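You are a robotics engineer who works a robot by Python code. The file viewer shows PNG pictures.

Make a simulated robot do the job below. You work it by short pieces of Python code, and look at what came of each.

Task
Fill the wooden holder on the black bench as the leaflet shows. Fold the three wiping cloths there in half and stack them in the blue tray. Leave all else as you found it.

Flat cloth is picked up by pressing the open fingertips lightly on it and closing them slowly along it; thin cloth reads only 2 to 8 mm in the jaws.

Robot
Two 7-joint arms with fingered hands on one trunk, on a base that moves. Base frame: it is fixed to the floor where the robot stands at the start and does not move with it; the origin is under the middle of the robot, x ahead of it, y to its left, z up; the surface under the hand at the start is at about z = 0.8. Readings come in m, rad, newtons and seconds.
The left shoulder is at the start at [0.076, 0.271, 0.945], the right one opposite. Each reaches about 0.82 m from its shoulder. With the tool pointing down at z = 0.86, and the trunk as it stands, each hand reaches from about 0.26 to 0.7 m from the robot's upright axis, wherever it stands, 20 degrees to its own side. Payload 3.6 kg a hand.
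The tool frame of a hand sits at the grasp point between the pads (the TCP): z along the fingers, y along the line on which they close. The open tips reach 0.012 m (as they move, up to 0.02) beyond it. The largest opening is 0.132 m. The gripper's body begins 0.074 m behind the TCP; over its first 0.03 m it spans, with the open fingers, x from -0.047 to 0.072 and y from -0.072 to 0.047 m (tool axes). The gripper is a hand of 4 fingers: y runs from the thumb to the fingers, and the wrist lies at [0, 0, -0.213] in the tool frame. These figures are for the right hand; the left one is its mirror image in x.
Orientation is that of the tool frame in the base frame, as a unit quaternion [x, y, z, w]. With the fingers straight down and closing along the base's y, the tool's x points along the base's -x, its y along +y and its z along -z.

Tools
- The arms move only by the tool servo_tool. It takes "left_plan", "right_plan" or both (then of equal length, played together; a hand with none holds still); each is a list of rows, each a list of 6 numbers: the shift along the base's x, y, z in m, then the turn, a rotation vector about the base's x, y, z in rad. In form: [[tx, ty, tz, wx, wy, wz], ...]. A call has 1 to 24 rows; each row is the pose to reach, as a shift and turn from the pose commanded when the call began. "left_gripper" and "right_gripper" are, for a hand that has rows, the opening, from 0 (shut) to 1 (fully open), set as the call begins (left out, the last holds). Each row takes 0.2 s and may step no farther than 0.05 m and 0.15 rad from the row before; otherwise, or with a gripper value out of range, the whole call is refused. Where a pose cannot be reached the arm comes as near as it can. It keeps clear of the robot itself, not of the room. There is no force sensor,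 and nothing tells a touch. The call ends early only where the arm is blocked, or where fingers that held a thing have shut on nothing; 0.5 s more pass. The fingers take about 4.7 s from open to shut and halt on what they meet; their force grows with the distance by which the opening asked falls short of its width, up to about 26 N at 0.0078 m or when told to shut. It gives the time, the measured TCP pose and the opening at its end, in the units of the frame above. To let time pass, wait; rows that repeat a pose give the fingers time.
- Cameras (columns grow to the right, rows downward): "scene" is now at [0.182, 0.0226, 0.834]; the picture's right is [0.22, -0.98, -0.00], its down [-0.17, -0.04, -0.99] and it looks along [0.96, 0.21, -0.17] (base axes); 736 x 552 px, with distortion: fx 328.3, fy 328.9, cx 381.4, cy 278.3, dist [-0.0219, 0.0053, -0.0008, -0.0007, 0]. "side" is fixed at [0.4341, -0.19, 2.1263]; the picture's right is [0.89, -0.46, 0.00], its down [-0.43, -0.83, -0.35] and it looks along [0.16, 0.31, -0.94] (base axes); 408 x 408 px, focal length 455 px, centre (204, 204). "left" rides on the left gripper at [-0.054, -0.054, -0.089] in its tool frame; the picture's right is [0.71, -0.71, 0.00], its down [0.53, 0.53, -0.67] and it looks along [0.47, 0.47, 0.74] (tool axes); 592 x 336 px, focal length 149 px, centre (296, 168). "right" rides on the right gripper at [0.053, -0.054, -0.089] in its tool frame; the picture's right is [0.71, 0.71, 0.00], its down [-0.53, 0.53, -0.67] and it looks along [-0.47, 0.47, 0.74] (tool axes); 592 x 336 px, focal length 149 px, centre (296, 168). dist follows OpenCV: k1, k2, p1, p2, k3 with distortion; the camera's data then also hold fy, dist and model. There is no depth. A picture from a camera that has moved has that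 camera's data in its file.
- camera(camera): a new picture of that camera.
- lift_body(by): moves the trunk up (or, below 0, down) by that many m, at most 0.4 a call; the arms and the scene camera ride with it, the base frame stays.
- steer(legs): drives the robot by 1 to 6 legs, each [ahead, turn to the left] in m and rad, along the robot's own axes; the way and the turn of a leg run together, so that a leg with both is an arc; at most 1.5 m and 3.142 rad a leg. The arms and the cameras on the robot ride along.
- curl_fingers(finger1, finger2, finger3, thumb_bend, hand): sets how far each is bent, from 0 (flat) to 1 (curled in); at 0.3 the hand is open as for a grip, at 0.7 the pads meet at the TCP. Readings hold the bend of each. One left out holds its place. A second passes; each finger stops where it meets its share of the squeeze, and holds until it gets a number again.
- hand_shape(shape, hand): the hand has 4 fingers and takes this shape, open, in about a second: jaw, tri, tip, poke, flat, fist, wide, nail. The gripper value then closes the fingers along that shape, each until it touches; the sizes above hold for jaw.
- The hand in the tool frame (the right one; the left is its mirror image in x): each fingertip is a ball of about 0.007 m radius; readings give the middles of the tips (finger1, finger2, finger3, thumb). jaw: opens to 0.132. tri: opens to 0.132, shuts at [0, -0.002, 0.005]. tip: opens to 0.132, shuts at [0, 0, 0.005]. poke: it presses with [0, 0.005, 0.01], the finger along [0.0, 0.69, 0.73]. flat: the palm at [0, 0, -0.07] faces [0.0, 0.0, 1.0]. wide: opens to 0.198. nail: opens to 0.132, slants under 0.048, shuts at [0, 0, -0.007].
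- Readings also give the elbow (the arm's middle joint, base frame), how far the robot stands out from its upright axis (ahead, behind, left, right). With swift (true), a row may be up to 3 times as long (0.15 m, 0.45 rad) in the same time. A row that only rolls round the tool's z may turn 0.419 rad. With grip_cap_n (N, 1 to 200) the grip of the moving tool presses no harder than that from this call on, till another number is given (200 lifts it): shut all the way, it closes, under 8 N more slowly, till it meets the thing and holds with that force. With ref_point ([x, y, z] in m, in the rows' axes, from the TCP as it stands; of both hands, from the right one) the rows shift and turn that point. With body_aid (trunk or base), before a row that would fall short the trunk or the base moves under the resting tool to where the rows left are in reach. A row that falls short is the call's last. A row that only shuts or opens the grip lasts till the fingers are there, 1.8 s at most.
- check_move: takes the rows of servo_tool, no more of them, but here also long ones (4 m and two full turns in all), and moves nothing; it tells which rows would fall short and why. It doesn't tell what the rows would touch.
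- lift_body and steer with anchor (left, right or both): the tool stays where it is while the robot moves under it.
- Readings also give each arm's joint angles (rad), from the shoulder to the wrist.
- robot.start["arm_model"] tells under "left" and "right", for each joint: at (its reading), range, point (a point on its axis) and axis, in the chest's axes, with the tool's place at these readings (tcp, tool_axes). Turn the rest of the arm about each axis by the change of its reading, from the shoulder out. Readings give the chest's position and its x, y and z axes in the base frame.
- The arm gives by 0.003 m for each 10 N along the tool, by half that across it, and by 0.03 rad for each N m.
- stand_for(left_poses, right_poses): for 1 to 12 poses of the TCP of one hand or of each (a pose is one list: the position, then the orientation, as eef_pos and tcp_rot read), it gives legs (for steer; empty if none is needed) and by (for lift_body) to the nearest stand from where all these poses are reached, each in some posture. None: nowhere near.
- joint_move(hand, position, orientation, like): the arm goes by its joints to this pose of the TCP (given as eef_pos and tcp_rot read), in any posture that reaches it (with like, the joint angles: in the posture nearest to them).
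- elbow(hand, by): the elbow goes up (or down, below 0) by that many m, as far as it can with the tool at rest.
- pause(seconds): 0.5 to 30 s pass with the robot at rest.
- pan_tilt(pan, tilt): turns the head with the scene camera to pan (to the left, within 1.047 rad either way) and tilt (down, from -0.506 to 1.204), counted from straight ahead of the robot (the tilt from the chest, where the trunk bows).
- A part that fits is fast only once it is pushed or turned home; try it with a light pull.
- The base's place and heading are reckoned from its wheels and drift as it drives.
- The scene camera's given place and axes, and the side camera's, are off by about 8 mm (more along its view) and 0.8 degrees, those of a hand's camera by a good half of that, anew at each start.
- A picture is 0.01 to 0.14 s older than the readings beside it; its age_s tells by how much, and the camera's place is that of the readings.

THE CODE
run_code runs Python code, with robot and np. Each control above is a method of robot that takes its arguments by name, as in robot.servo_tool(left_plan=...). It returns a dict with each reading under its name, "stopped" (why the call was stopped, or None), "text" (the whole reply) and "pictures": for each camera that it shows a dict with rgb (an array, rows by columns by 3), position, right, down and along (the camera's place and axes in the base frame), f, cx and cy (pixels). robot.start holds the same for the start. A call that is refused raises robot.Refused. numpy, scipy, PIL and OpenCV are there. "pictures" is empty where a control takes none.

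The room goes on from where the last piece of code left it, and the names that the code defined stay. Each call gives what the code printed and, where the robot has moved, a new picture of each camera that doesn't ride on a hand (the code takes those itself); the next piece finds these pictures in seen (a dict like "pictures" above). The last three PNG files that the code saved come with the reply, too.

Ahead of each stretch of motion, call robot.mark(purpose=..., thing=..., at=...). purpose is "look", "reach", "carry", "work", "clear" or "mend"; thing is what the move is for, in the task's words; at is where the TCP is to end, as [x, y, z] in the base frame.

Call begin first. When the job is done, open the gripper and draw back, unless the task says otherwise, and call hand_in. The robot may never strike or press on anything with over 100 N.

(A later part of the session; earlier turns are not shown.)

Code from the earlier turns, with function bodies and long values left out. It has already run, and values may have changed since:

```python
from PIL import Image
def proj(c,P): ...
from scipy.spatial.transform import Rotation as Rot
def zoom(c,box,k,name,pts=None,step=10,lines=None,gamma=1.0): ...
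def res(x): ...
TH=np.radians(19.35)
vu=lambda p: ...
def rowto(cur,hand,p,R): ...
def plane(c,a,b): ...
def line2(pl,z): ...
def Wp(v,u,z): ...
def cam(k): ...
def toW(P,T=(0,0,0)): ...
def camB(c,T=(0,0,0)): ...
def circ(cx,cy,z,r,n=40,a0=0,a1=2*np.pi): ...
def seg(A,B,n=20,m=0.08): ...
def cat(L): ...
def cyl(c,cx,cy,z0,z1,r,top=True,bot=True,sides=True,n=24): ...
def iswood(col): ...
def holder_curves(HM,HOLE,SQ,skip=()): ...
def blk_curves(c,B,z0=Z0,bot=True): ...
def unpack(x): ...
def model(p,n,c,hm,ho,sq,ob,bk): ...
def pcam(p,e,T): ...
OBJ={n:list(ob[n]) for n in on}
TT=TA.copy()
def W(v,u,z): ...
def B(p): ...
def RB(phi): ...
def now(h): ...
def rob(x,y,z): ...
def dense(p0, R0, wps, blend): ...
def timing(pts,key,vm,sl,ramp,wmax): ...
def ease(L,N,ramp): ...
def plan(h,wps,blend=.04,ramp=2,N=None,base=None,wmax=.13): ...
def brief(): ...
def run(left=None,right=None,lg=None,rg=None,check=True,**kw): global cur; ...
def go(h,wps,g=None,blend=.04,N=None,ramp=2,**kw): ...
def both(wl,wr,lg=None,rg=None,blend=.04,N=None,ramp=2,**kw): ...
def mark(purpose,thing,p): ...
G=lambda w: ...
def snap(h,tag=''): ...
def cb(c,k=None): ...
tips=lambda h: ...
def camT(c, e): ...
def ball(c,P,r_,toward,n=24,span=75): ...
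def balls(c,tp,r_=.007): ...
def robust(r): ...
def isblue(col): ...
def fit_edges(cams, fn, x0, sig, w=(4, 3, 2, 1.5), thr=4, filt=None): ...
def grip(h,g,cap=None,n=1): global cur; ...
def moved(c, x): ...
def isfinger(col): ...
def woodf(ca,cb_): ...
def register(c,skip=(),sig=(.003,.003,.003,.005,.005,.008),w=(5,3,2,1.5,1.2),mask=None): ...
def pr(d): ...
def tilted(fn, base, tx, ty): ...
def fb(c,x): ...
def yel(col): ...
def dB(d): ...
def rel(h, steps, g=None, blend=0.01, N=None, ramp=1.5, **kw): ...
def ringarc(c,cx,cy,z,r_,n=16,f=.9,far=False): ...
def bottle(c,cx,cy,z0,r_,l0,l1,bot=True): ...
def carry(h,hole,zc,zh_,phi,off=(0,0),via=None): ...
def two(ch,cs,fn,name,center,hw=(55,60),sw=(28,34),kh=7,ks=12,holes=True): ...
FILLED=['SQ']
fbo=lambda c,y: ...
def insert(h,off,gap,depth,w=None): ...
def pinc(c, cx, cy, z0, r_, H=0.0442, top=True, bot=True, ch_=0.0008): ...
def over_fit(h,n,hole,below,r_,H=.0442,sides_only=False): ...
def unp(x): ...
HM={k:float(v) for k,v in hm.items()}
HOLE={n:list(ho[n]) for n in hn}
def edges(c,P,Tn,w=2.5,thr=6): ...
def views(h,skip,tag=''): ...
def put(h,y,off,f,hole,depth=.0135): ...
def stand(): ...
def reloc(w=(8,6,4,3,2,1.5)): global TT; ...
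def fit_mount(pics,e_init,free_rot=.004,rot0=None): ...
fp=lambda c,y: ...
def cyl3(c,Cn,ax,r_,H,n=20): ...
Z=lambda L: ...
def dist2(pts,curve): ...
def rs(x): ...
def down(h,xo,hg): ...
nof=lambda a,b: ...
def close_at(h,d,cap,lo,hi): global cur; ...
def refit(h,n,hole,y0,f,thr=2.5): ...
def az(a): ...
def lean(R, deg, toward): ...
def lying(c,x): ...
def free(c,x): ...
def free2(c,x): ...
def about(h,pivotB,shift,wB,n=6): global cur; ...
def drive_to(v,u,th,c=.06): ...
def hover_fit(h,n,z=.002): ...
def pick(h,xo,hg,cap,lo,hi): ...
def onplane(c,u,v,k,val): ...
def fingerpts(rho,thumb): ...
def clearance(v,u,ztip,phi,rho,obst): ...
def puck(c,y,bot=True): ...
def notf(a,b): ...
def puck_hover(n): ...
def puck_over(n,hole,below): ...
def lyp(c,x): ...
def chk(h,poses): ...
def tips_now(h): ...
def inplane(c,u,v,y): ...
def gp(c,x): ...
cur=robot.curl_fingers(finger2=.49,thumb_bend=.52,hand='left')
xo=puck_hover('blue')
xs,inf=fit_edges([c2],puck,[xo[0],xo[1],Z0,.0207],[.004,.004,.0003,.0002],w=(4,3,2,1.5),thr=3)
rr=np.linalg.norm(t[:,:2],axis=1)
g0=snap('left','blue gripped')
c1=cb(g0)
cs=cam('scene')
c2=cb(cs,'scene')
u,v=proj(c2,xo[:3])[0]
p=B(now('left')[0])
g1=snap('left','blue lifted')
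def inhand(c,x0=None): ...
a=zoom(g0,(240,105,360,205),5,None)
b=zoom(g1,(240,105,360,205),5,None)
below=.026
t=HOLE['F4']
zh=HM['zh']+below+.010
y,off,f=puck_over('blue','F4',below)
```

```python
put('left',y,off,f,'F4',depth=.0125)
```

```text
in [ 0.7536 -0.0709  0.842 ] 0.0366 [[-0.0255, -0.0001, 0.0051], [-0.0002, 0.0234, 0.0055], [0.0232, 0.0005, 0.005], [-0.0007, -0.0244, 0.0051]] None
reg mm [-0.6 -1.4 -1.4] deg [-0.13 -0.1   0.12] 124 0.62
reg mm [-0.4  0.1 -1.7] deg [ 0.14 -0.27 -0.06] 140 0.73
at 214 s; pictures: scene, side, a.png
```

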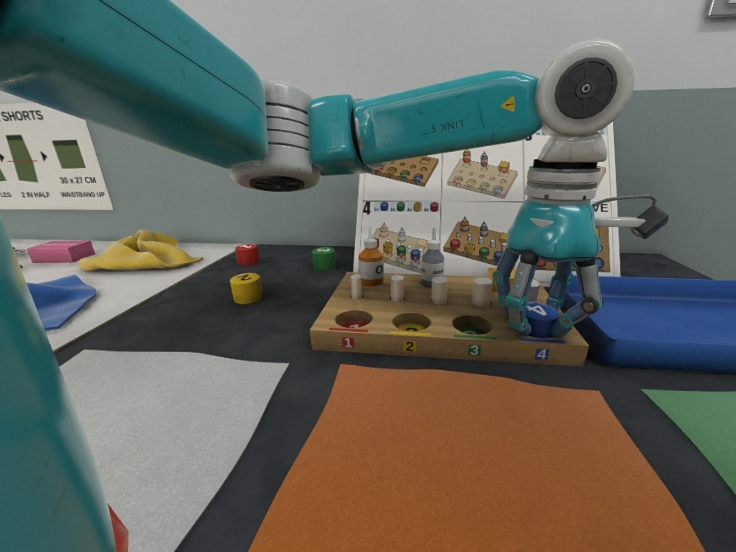

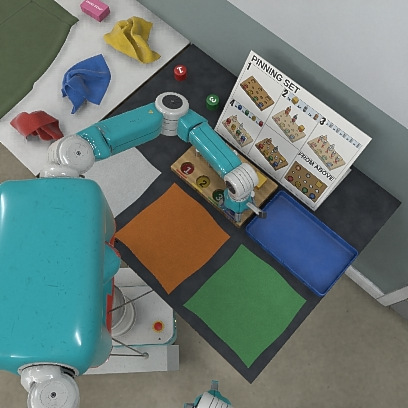

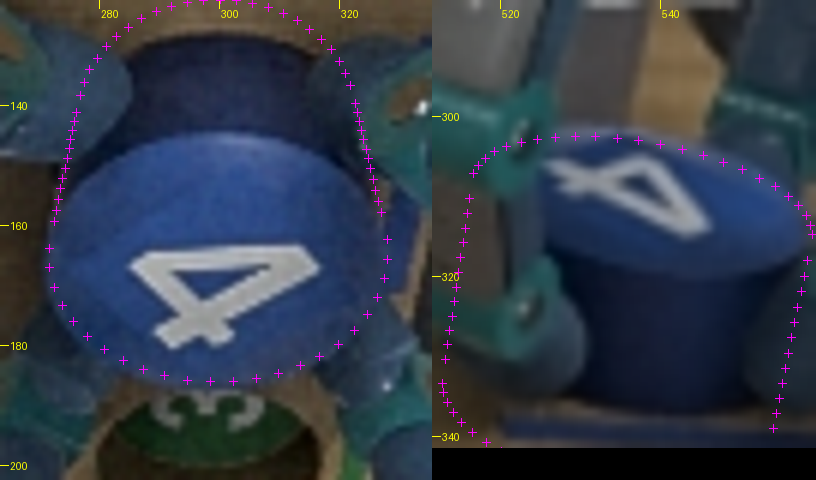

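```python
mark('clear','blue puck 4',W(*HOLE['F4'][:2],.875))
grip('left',G(.052),cap=25);print(cur['left_width']);FILLED.append('F4')
o=OBJ['gr'];p=B(now('left')[0])
def path_gr(ph): return [(W(p[0],p[1],.876),RB(-45),.012),(W(.756,.17,.882),RB(-62),.04),(W(.85,.25,.884),RB(-100),.04),(W(o[0]+.001,o[1]+.002,.880),RB(ph),.035),(W(o[0]+.001,o[1]+.002,.862),RB(ph),.012)]
for ph in (-135,-130,-126,-122):
    rows=plan('left',path_gr(ph),blend=.025);print(ph,len(rows),robot.check_move(left_plan=rows[:24].tolist() if len(rows)<=24 else rows[np.linspace(0,len(rows)-1,24).round().astype(int)].tolist())['text'][:200])
```

```text
0.0548
-135 21 left hand would fall short: row 19, 20, 21 (row 19: joint 7 at its end (1 is at the shoulder); short by 0.02 m and 0.087 rad; another posture of the arm reaches the last pose; with body_aid the robot 
-130 21 left hand would fall short: row 19, 20, 21 (row 19: joint 7 at its end (1 is at the shoulder); short by 0.009 m and 0.035 rad; another posture of the arm reaches the last pose; with body_aid the robot
-126 21 every row is in reach
left fingertips at the last pose, as now bent (base frame): [[0.838, 0.526, 0.856], [0.878, 0.551, 0.856], [0.857, 0.594, 0.856], [0.816, 0.569, 0.856]]
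-122 20 every row is in reach
left fingertips at the last pose, as now bent (base frame): [[0.84, 0.525, 0.856], [0.879, 0.553, 0.856], [0.855, 0.595, 0.856], [0.815, 0.567, 0.856]]
at 216 s; pictures: scene, side
```

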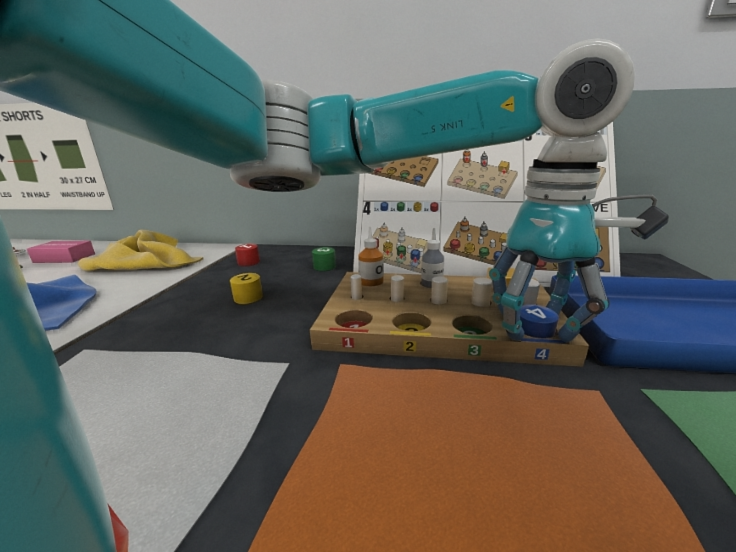

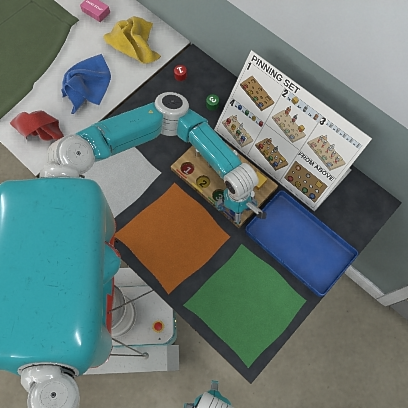

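```python
mark('reach','green puck 3',W(o[0],o[1],.828))
go('left',path_gr(-123),g=G(.060),blend=.025)
brief();xo=puck_hover('gr')
cs=cam('scene');c2=cb(cs,'scene');u,v=proj(c2,xo[:3])[0];zoom(c2,(u-60,v-100,u+260,v+110),4,'b.png',step=20)
```

```text
left vuz [0.9902 0.243  0.8609] phi -123.0 zaxis [ 0.006  0.002 -1.   ] w 0.0604 q [0.606, 1.497, -0.641, 1.34, -1.569, 1.459, -2.958]
right vuz [ 0.3029 -0.3815  1.0004] phi -54.2 zaxis [ 0.001  0.002 -1.   ] w 0.0602 q [1.388, 1.461, -1.045, 2.171, 1.836, -1.625, -0.36]
t 220.3 stopped None chest [0.2156, 0.1727, 1.1128]
gr [0.9907 0.243  0.8011 0.0209] {'n': [71], 'rms': 0.56, 'sd': array([0.0004, 0.0001, 0.0007, 0.0001])} delta mm [0.5336 0.0135] [[-0.0374, 0.0, 0.0061], [-0.0005, 0.0382, 0.0047], [0.037, -0.0001, 0.0048], [-0.0001, -0.0366, 0.0047]]
at 220 s; pictures: scene, side, a.png, b.png
```

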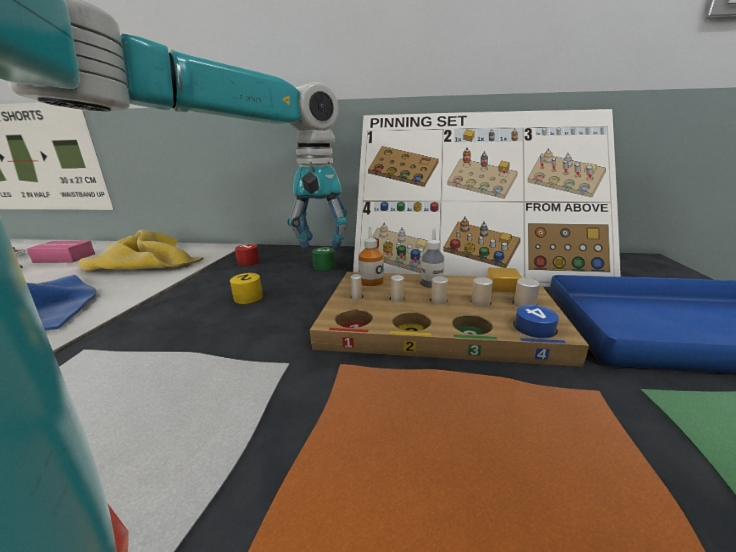

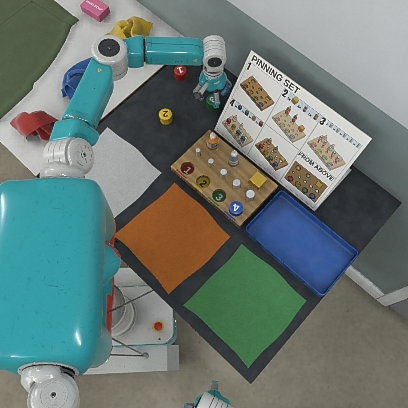

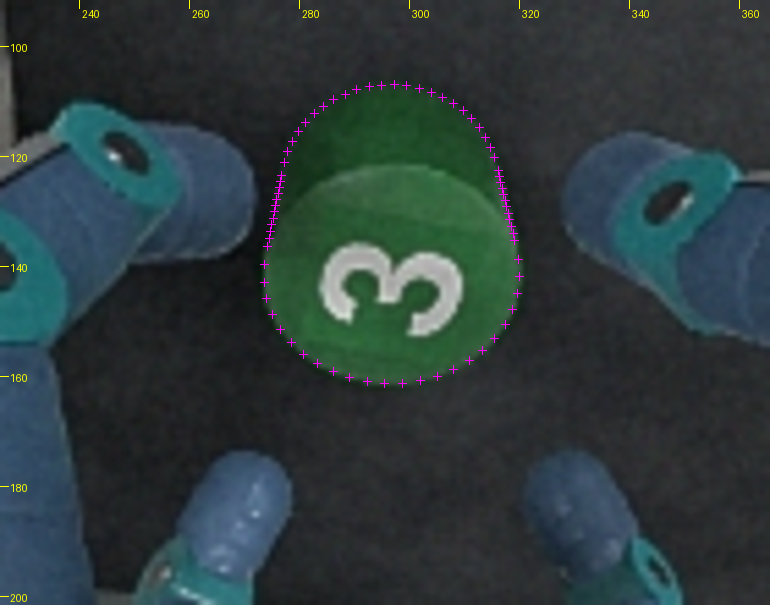

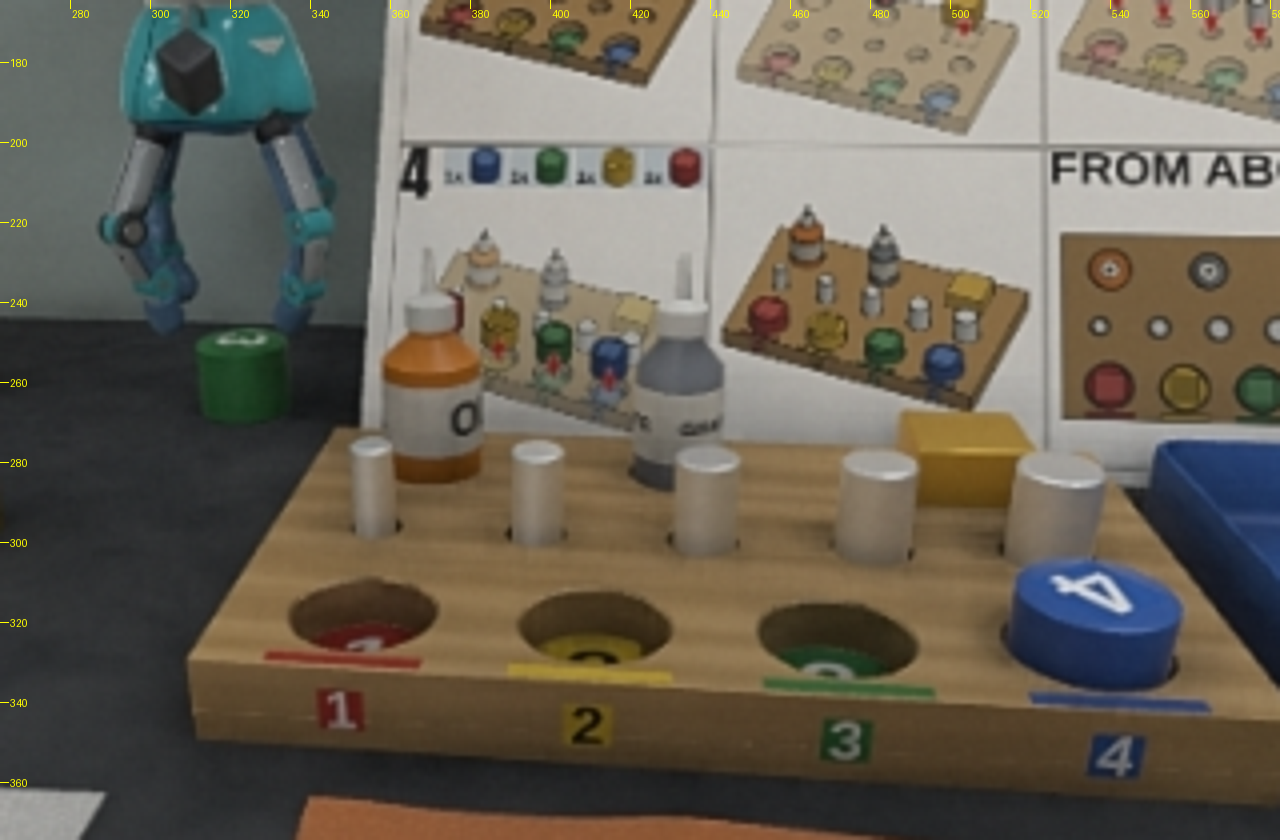

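```python
below=pick('left',xo,.0232,25,.034,.046)-.0012
g0=snap('left','green gripped');print(inhand(g0))
t=HOLE['F3'];mark('carry','green puck 3',W(t[0],t[1],.84));p=B(now('left')[0]);zh=HM['zh']+below+.010
go('left',[(W(p[0],p[1],.868),RB(-123),.012),(W(.86,.243,.870),RB(-95),.028),(W(.756,.19,.869),RB(-52),.028),(W(t[0]+.001,t[1]+.02,.868),RB(-45),.028),(W(t[0]+.001,t[1],zh),RB(-45),.012)],blend=.022,ramp=2.5)
brief()
y,off,f=puck_over('gr','F3',below)
```

```text
down [0.9909 0.2434 0.8302] [0.0374 0.0382 0.037  0.0366] [0.0061 0.0047 0.0048 0.0047]
grip 0.0383 [[-0.0281, 0.0003, 0.0053], [0.0002, 0.0248, 0.004], [0.0209, 0.0002, 0.0039], [-0.0005, -0.0239, 0.0043]] None
(array([ -0.7601,  -0.9363, -27.8799]), {'n': [39], 'rms': 0.98, 'sd': array([0.0002, 0.0001, 0.0003, 0.    ])})
left vuz [ 0.7543 -0.0027  0.8613] phi -45.1 zaxis [-0.001 -0.002 -1.   ] w 0.038 q [0.918, 1.037, -0.81, 1.969, -1.792, 1.714, -0.562]
right vuz [ 0.3029 -0.3815  1.0004] phi -54.1 zaxis [ 0.001  0.002 -1.   ] w 0.0602 q [1.388, 1.461, -1.045, 2.171, 1.838, -1.627, -0.36]
t 229.4 stopped None chest [0.2156, 0.1727, 1.1119]
reg mm [ 0.  -0.3 -2.2] deg [-0.06  0.07  0.16] 87 0.69
reg mm [-0.4 -0.4 -1. ] deg [ 0.2  -0.16 -0.01] 141 0.66
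[ 0.7558 -0.0028  0.8302  0.0231 -0.0084  0.021 ] {'n': [45, 50], 'rms': 1.11, 'sd': array([0.0001, 0.0001, 0.0001, 0.0052, 0.0067, 0.    ])} off mm [-2.8026  0.2986] gap 0.00616317638619579 tilt deg [ 1.3245 -0.4796]
at 229 s; pictures: scene, side, a.png
```

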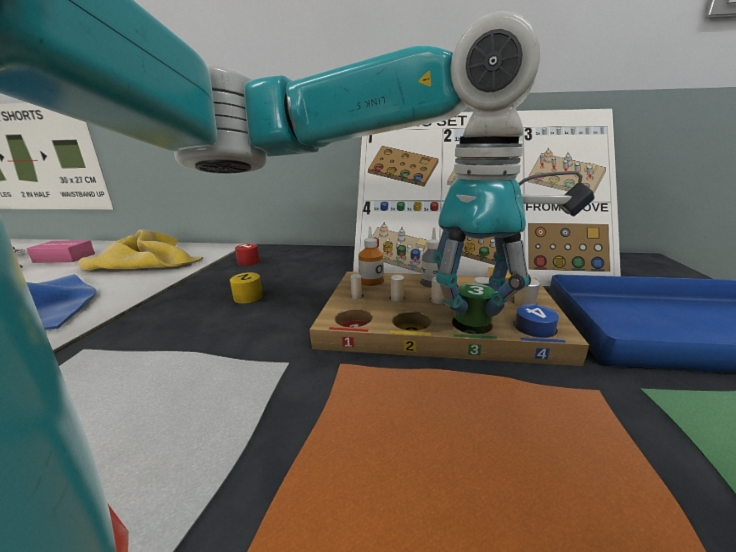

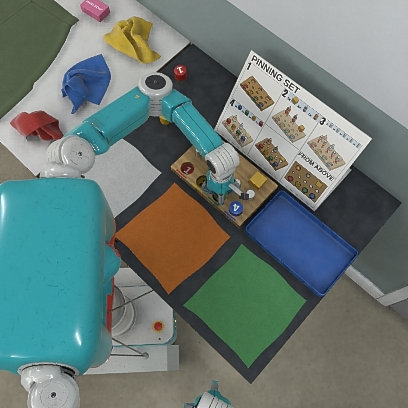

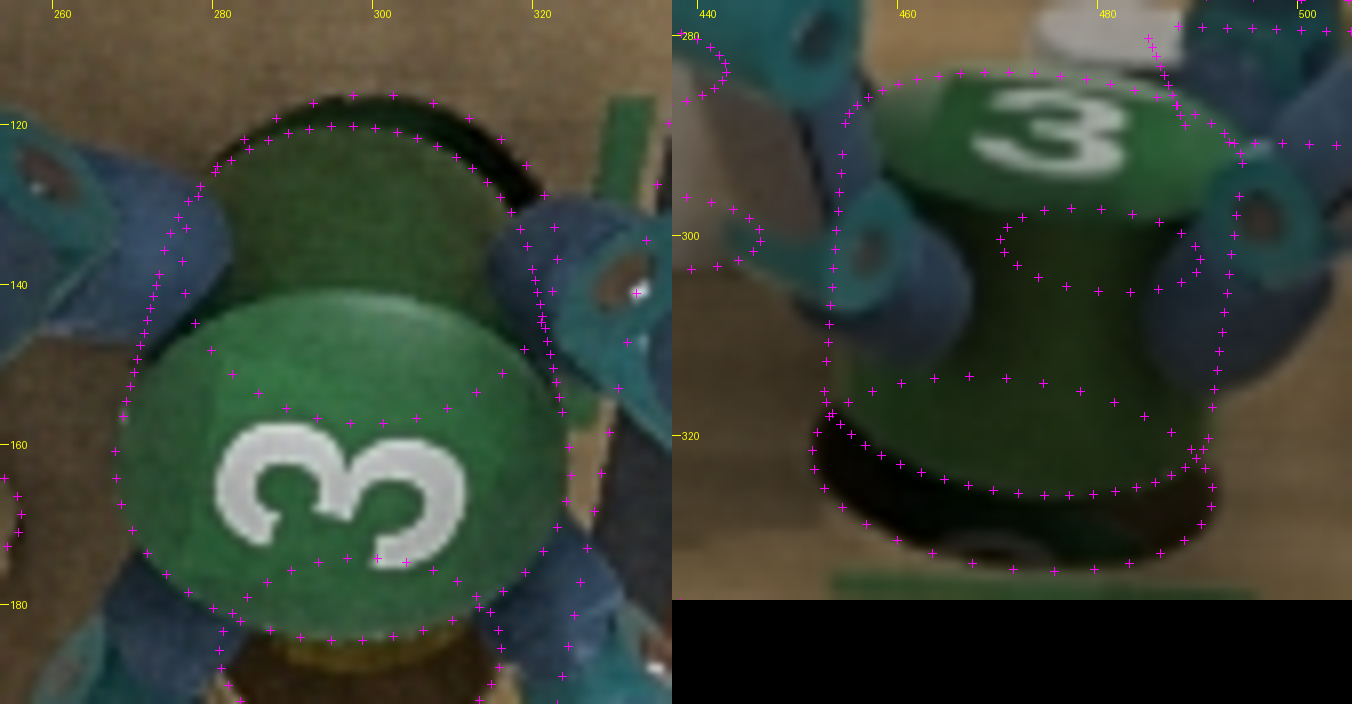

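```python
put('left',y,off,f,'F3',depth=.0135)
```

```text
in [ 0.7512 -0.0024  0.8422] 0.038 [[-0.0279, -0.0002, 0.0045], [0.0004, 0.024, 0.0037], [0.0213, 0.0, 0.0042], [-0.0005, -0.0239, 0.0043]] None
reg mm [ 0.1 -1.2 -1. ] deg [-0.18 -0.08  0.32] 87 0.63
reg mm [-0.3 -0.7 -0.8] deg [ 0.23 -0.12  0.01] 132 0.64
at 231 s; pictures: scene, side, a.png
```

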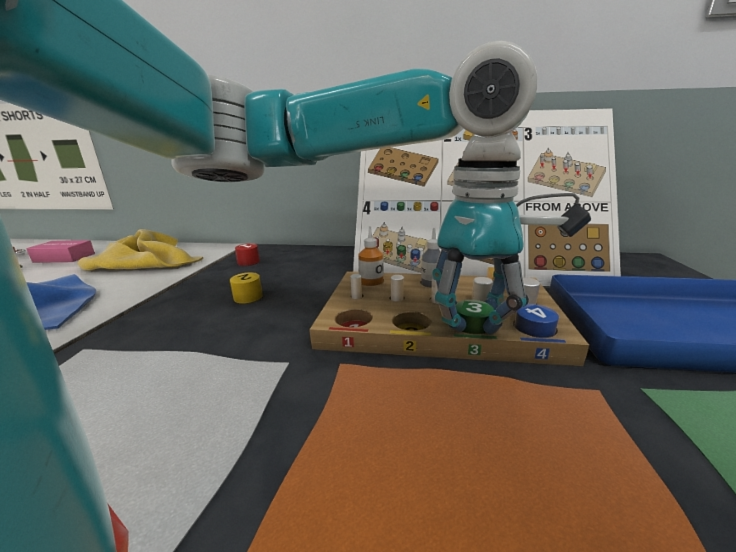

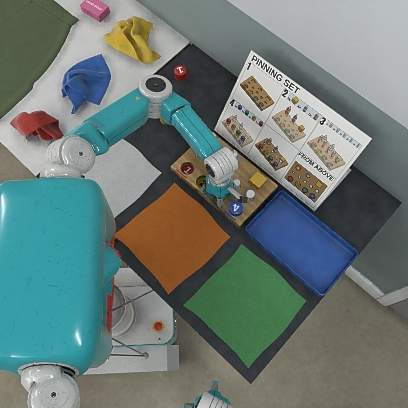

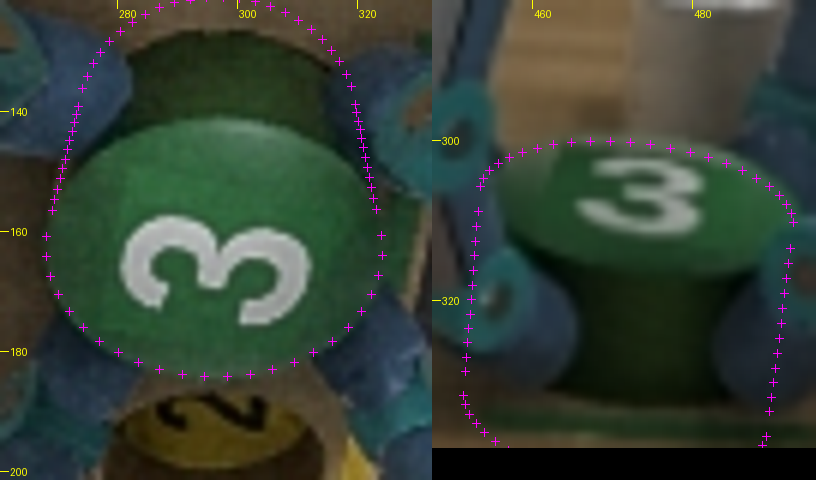

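```python
mark('clear','green puck 3',W(*HOLE['F3'][:2],.875))
grip('left',G(.052),cap=25);print(cur['left_width']);FILLED.append('F3')
o=OBJ['yel'];p=B(now('left')[0]);mark('reach','yellow puck 2',W(o[0],o[1],.829))
go('left',[(W(p[0],p[1],.876),RB(-45),.012),(W(.757,.19,.880),RB(-45),.04),(W(o[0]+.001,o[1]+.0015,.878),RB(-45),.035),(W(o[0]+.001,o[1]+.0015,.862),RB(-45),.012)],g=G(.060),blend=.025)
brief();xo=puck_hover('yel')
```

```text
0.0528
left vuz [0.8446 0.3209 0.8621] phi -45.1 zaxis [-0.002 -0.003 -1.   ] w 0.0603 q [0.25, 2.147, -0.871, 2.021, -1.19, 0.812, -1.527]
right vuz [ 0.3027 -0.3813  1.0005] phi -54.2 zaxis [ 0.001  0.002 -1.   ] w 0.0602 q [1.388, 1.461, -1.045, 2.171, 1.838, -1.627, -0.36]
t 235.6 stopped None chest [0.2154, 0.1729, 1.1119]
yel [0.8441 0.3196 0.8007 0.0207] {'n': [72], 'rms': 0.42, 'sd': array([0.0001, 0.0004, 0.0007, 0.0001])} delta mm [-0.4715 -1.3083] [[-0.037, -0.0004, 0.0048], [0.0003, 0.037, 0.0049], [0.0365, -0.0005, 0.0051], [0.0002, -0.0358, 0.0052]]
at 236 s; pictures: scene, side, a.png
```

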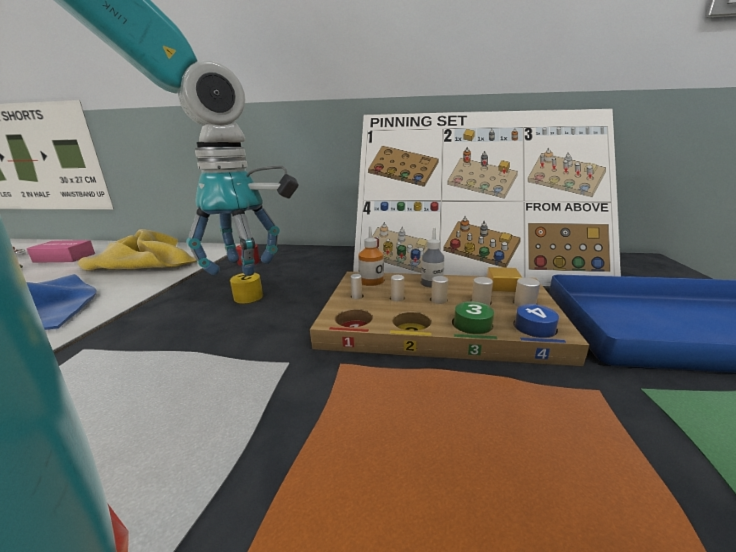

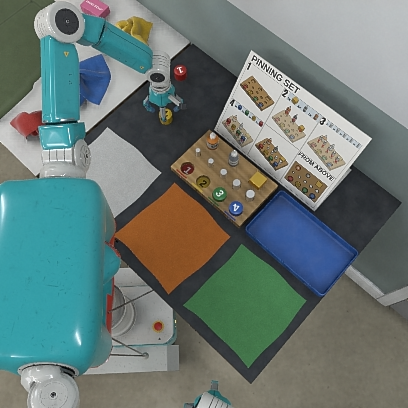

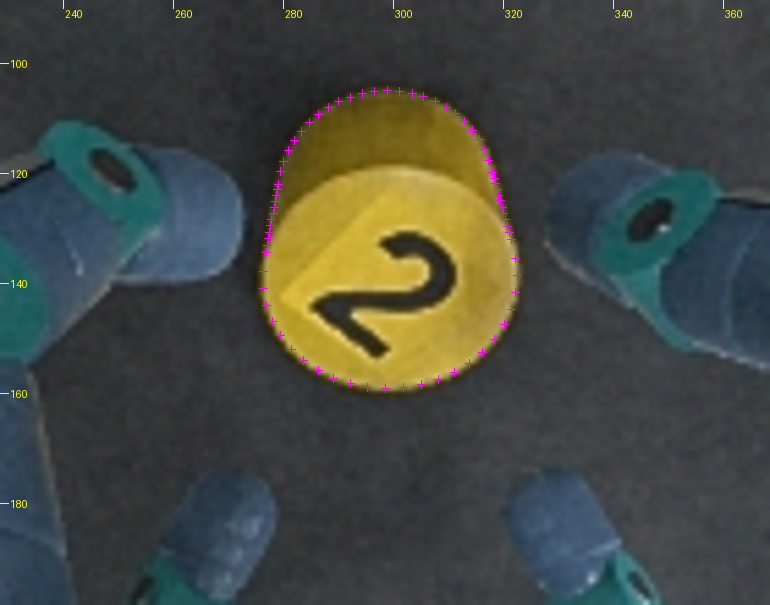

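```python
def inhand2():
    d,_=inhand(snap('left','gripped'));t=np.array(cur['left_fingertips']);print('in hand mm',d)
    return np.array([(t[0,0]+t[2,0])/2,(t[1,1]+t[3,1])/2,0])
below=pick('left',xo,.0232,25,.034,.046)-.0008
e=(Rot.from_euler('z',-(TH+TT[2]))*RB(-45)).apply(inhand2())
t=HOLE['F2'];mark('carry','yellow puck 2',W(t[0],t[1],.84));p=B(now('left')[0]);zh=HM['zh']+below+.010
go('left',[(W(p[0],p[1],.868),RB(-45),.012),(W(.756,.20,.869),RB(-45),.028),(W(t[0]-e[0],t[1]+.02,.868),RB(-45),.028),(W(t[0]-e[0],t[1]-e[1],zh),RB(-45),.012)],blend=.022,ramp=2.5)
brief()
y,off,f=puck_over('yel','F2',below)
```

```text
down [0.8432 0.3195 0.8287] [0.037  0.037  0.0365 0.0358] [0.0048 0.0049 0.0051 0.0052]
grip 0.039 [[-0.0241, -0.0004, 0.0052], [0.0, 0.0249, 0.0037], [0.0245, -0.0003, 0.0041], [0.0004, -0.0242, 0.0035]] None
in hand mm [ -0.5381   1.6114 -27.4852]
left vuz [0.7533 0.0642 0.8614] phi -45.1 zaxis [ 0.     0.004 -1.   ] w 0.039 q [0.744, 1.215, -0.689, 2.143, -1.758, 1.682, -0.59]
right vuz [ 0.3029 -0.3815  1.0004] phi -54.1 zaxis [ 0.001  0.002 -1.   ] w 0.0602 q [1.388, 1.461, -1.045, 2.171, 1.838, -1.627, -0.36]
t 242.8 stopped None chest [0.2156, 0.1727, 1.1119]
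reg mm [-0.7 -0.2 -3. ] deg [ 0.18 -0.    0.08] 56 0.7
reg mm [-0.2 -0.1 -0.7] deg [ 0.15 -0.11 -0.02] 118 0.62
[ 0.7526  0.0659  0.8317 -0.0142 -0.0196  0.0207] {'n': [51, 46], 'rms': 0.85, 'sd': array([0.0001, 0.0001, 0.0001, 0.0045, 0.0065, 0.    ])} off mm [ 0.6219 -0.573 ] gap 0.0076371890752168214 tilt deg [-0.8145 -1.1212]
at 243 s; pictures: scene, side, a.png
```

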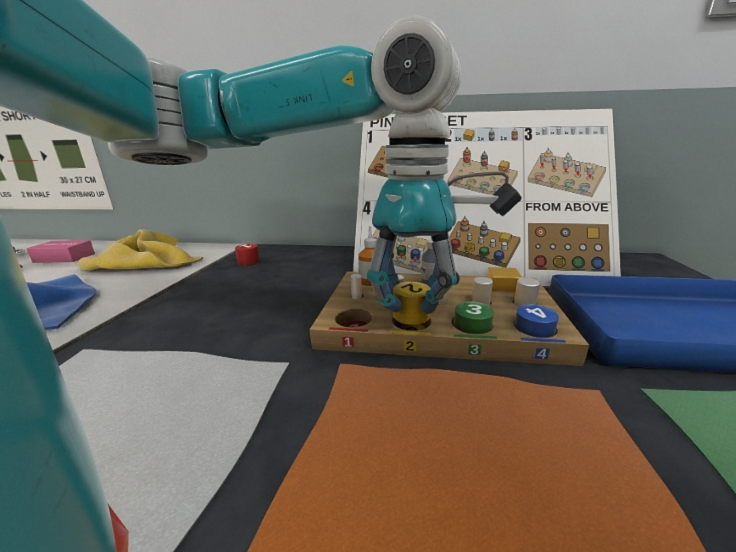

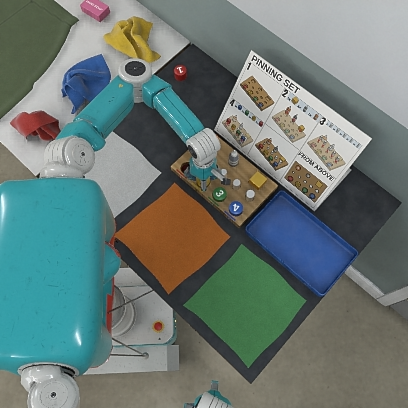

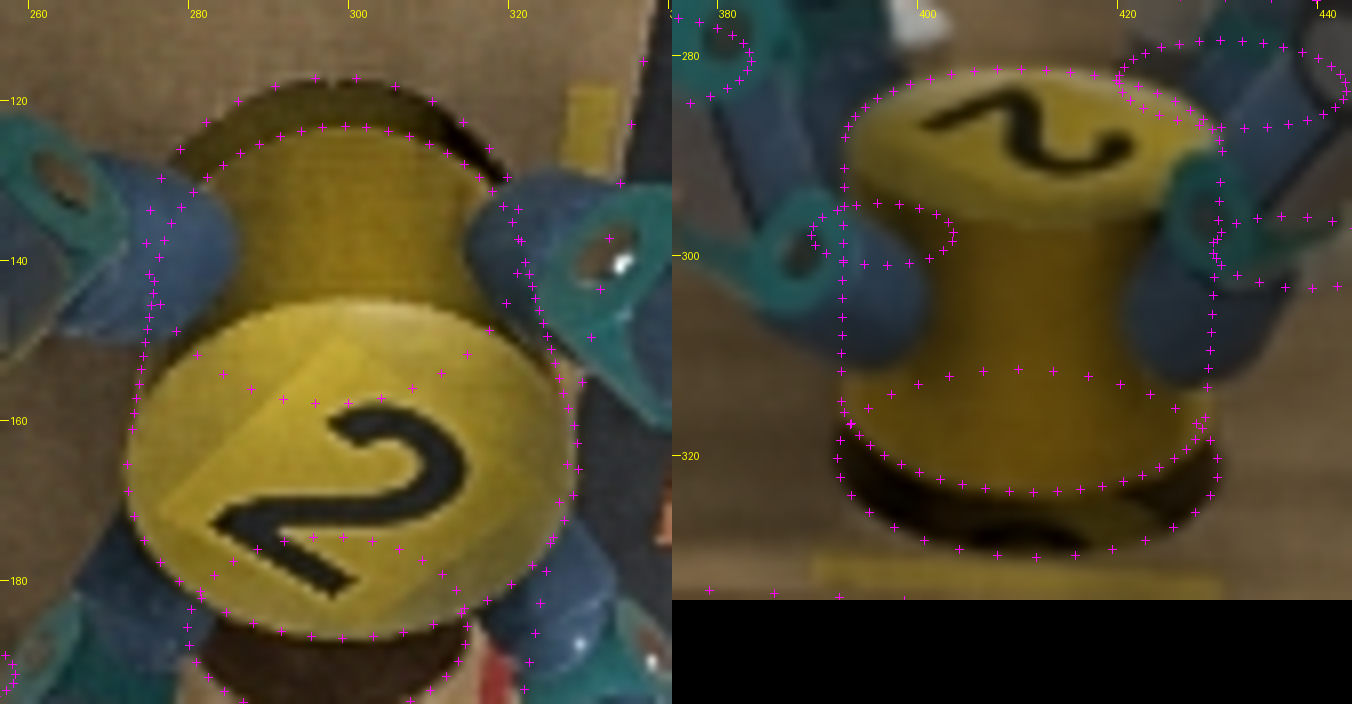

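```python
put('left',y,off,f,'F2',depth=.0135)
```

```text
in [0.7548 0.0637 0.8407] 0.039 [[-0.0237, -0.0003, 0.0047], [0.0004, 0.0243, 0.0044], [0.0241, 0.0001, 0.0037], [0.0004, -0.0242, 0.0035]] None
reg mm [ 0.5 -0.2 -0.6] deg [-0.43  0.08  0.39] 58 0.62
reg mm [-0.2 -1.1 -0.6] deg [ 0.25 -0.08  0.04] 96 0.46
at 245 s; pictures: scene, side, a.png
```

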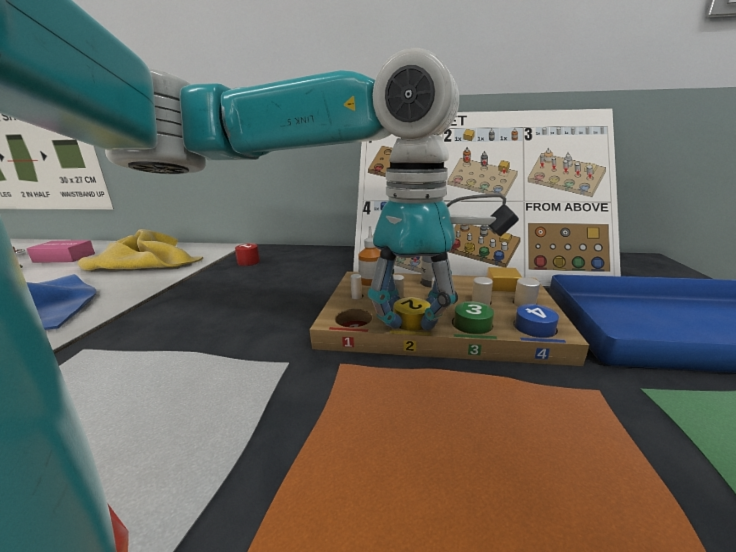

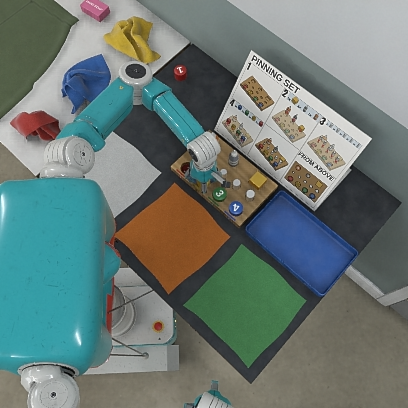

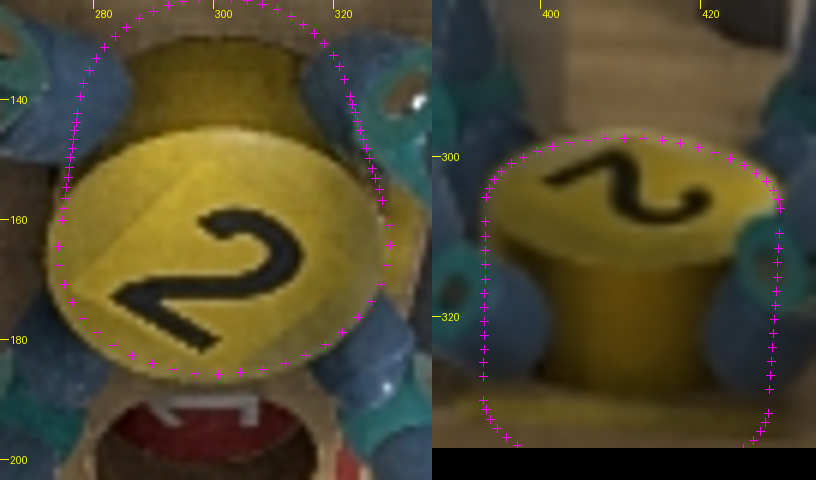

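```python
mark('clear','yellow puck 2',W(*HOLE['F2'][:2],.875))
grip('left',G(.052),cap=25);print(cur['left_width']);FILLED.append('F2')
o=OBJ['red'];p=B(now('left')[0]);mark('reach','red puck 1',W(o[0],o[1],.829))
go('left',[(W(p[0],p[1],.876),RB(-45),.012),(W(.76,.205,.880),RB(-45),.04),(W(o[0]+.001,o[1]+.001,.880),RB(-45),.04),(W(o[0]+.001,o[1]+.001,.862),RB(-45),.012)],g=G(.060),blend=.025)
brief();xo=puck_hover('red')
```

```text
0.0539
left vuz [1.0029 0.4054 0.8609] phi -45.1 zaxis [-0.003  0.002 -1.   ] w 0.0595 q [0.305, 1.712, -0.648, 1.124, -1.257, 1.288, -2.047]
right vuz [ 0.3028 -0.3813  1.0005] phi -54.1 zaxis [ 0.001  0.002 -1.   ] w 0.0602 q [1.388, 1.461, -1.045, 2.171, 1.838, -1.627, -0.36]
t 249.7 stopped None chest [0.2155, 0.1728, 1.1119]
red [1.0008 0.4035 0.8009 0.0208] {'n': [71], 'rms': 0.7, 'sd': array([0.0001, 0.0004, 0.0007, 0.0001])} delta mm [-2.1761 -1.9136] [[-0.0368, -0.0005, 0.0052], [0.0001, 0.037, 0.0044], [0.0374, 0.0002, 0.0062], [0.0001, -0.0364, 0.0065]]
at 250 s; pictures: scene, side, a.png
```

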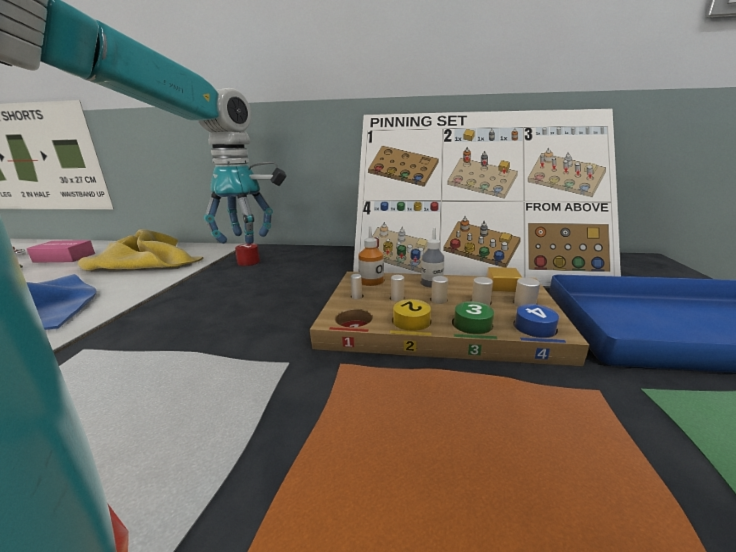

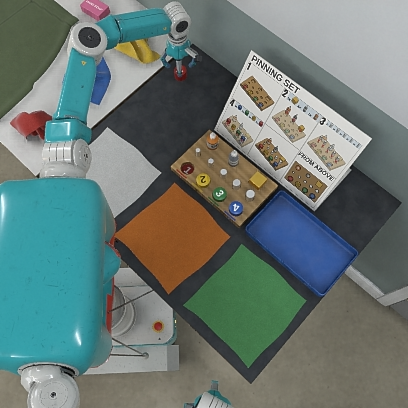

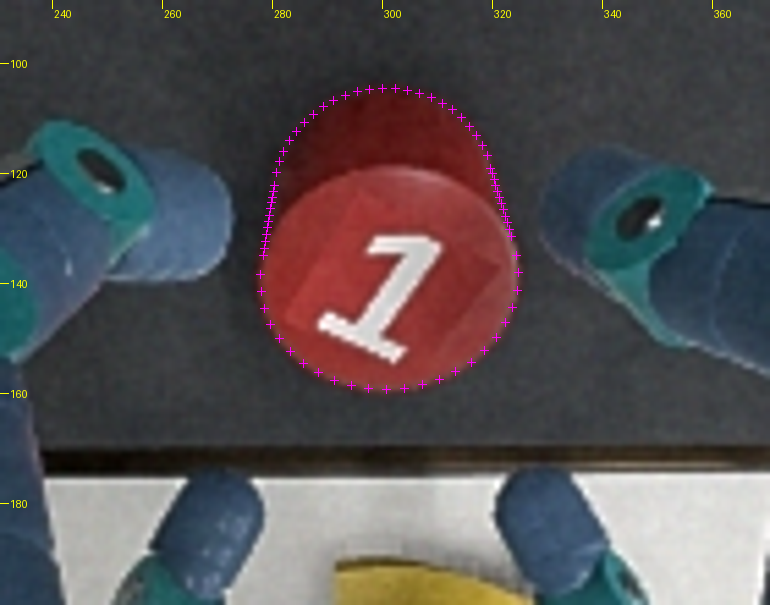

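```python
below=pick('left',xo,.0232,25,.034,.046)-.0008
e=(Rot.from_euler('z',-(TH+TT[2]))*RB(-45)).apply(inhand2())
t=HOLE['F1'];mark('carry','red puck 1',W(t[0],t[1],.84));p=B(now('left')[0]);zh=HM['zh']+below+.010
go('left',[(W(p[0],p[1],.868),RB(-45),.012),(W(.762,.20,.869),RB(-45),.028),(W(t[0]-e[0],t[1]+.015,.868),RB(-45),.022),(W(t[0]-e[0],t[1]-e[1],zh),RB(-45),.012)],blend=.022,ramp=2.5)
brief()
y,off,f=puck_over('red','F1',below)
```

```text
down [1.0002 0.403  0.8293] [0.0368 0.037  0.0374 0.0364] [0.0052 0.0044 0.0062 0.0065]
grip 0.0387 [[-0.0265, -0.0004, 0.0048], [0.0001, 0.0254, 0.0033], [0.0231, -0.0009, 0.0035], [0.0001, -0.0236, 0.0047]] None
in hand mm [  0.7444   1.3937 -27.6624]
left vuz [0.7516 0.1331 0.8615] phi -45.1 zaxis [ 0.003 -0.002 -1.   ] w 0.0385 q [0.525, 1.468, -0.576, 2.285, -1.696, 1.52, -0.661]
right vuz [ 0.3028 -0.3814  1.0005] phi -54.1 zaxis [ 0.001  0.002 -1.   ] w 0.0602 q [1.386, 1.461, -1.045, 2.171, 1.836, -1.623, -0.36]
t 257.5 stopped None chest [0.2156, 0.1732, 1.1129]
reg mm [ 0.1 -0.6 -1. ] deg [-0.1   0.22  0.18] 35 0.63
reg mm [-1.   1.6 -0.9] deg [-0.21 -0.08  0.02] 78 0.58
[ 0.7519  0.1349  0.831  -0.0072 -0.0082  0.0211] {'n': [44, 44], 'rms': 1.08, 'sd': array([0.0001, 0.0001, 0.0001, 0.0055, 0.0068, 0.0001])} off mm [ 1.6021 -1.805 ] gap 0.006911588123603263 tilt deg [-0.4138 -0.4683]
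at 258 s; pictures: scene, side, a.png
```

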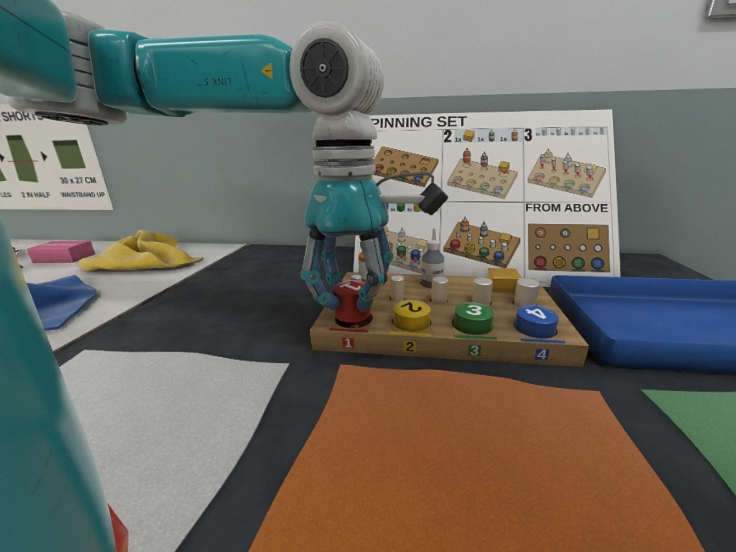

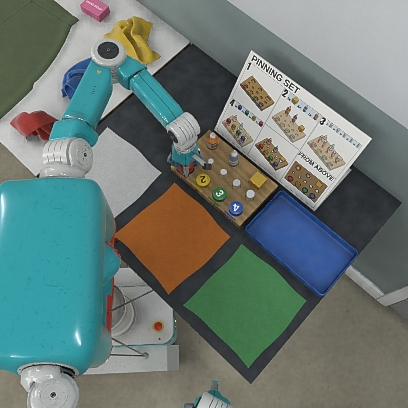

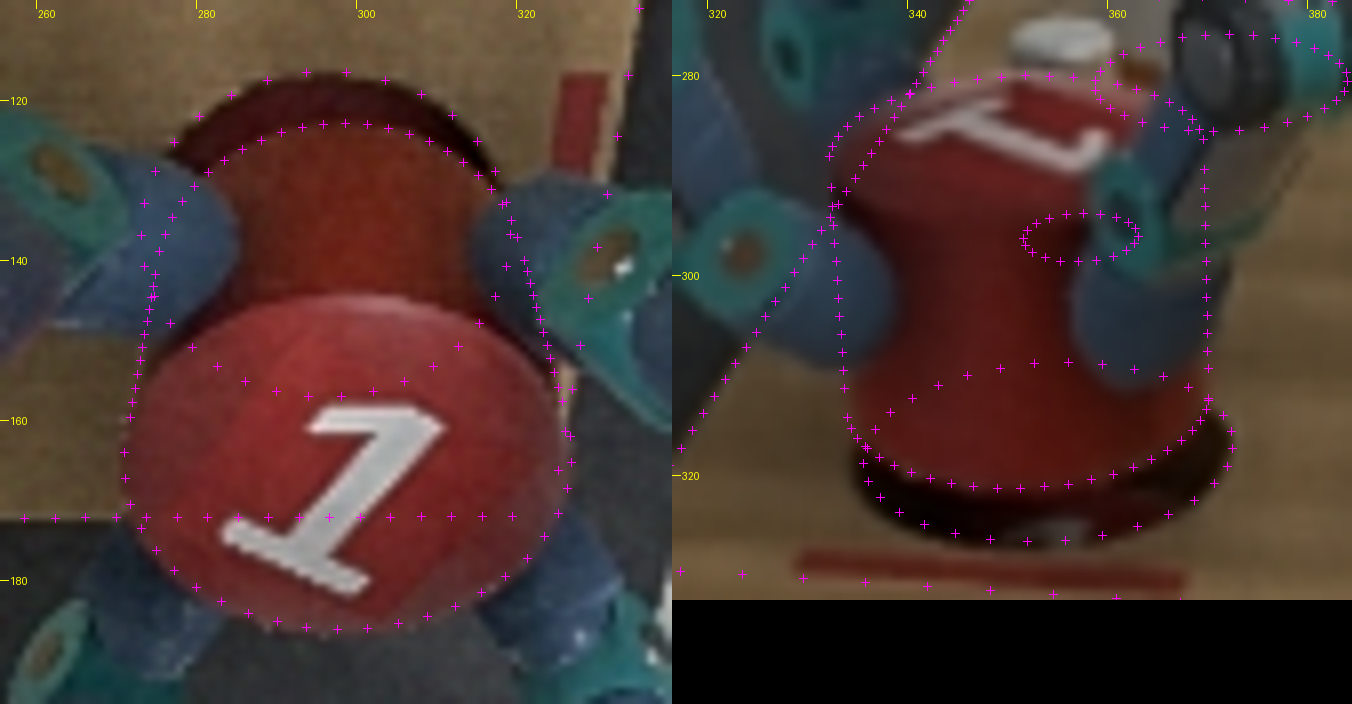

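```python
put('left',y,off*.85,f,'F1',depth=.0135)
```

```text
in [0.7528 0.1318 0.8413] 0.0386 [[-0.0244, -0.0004, 0.0038], [0.0001, 0.0254, 0.0033], [0.0231, -0.0009, 0.0035], [0.0004, -0.0228, 0.004]] None
reg mm [-0.  -1.4 -1.6] deg [0.09 0.29 0.23] 22 0.48
reg mm [-1.1  1.8 -0.8] deg [-0.25 -0.06  0.02] 70 0.44
at 260 s; pictures: scene, side, a.png
```

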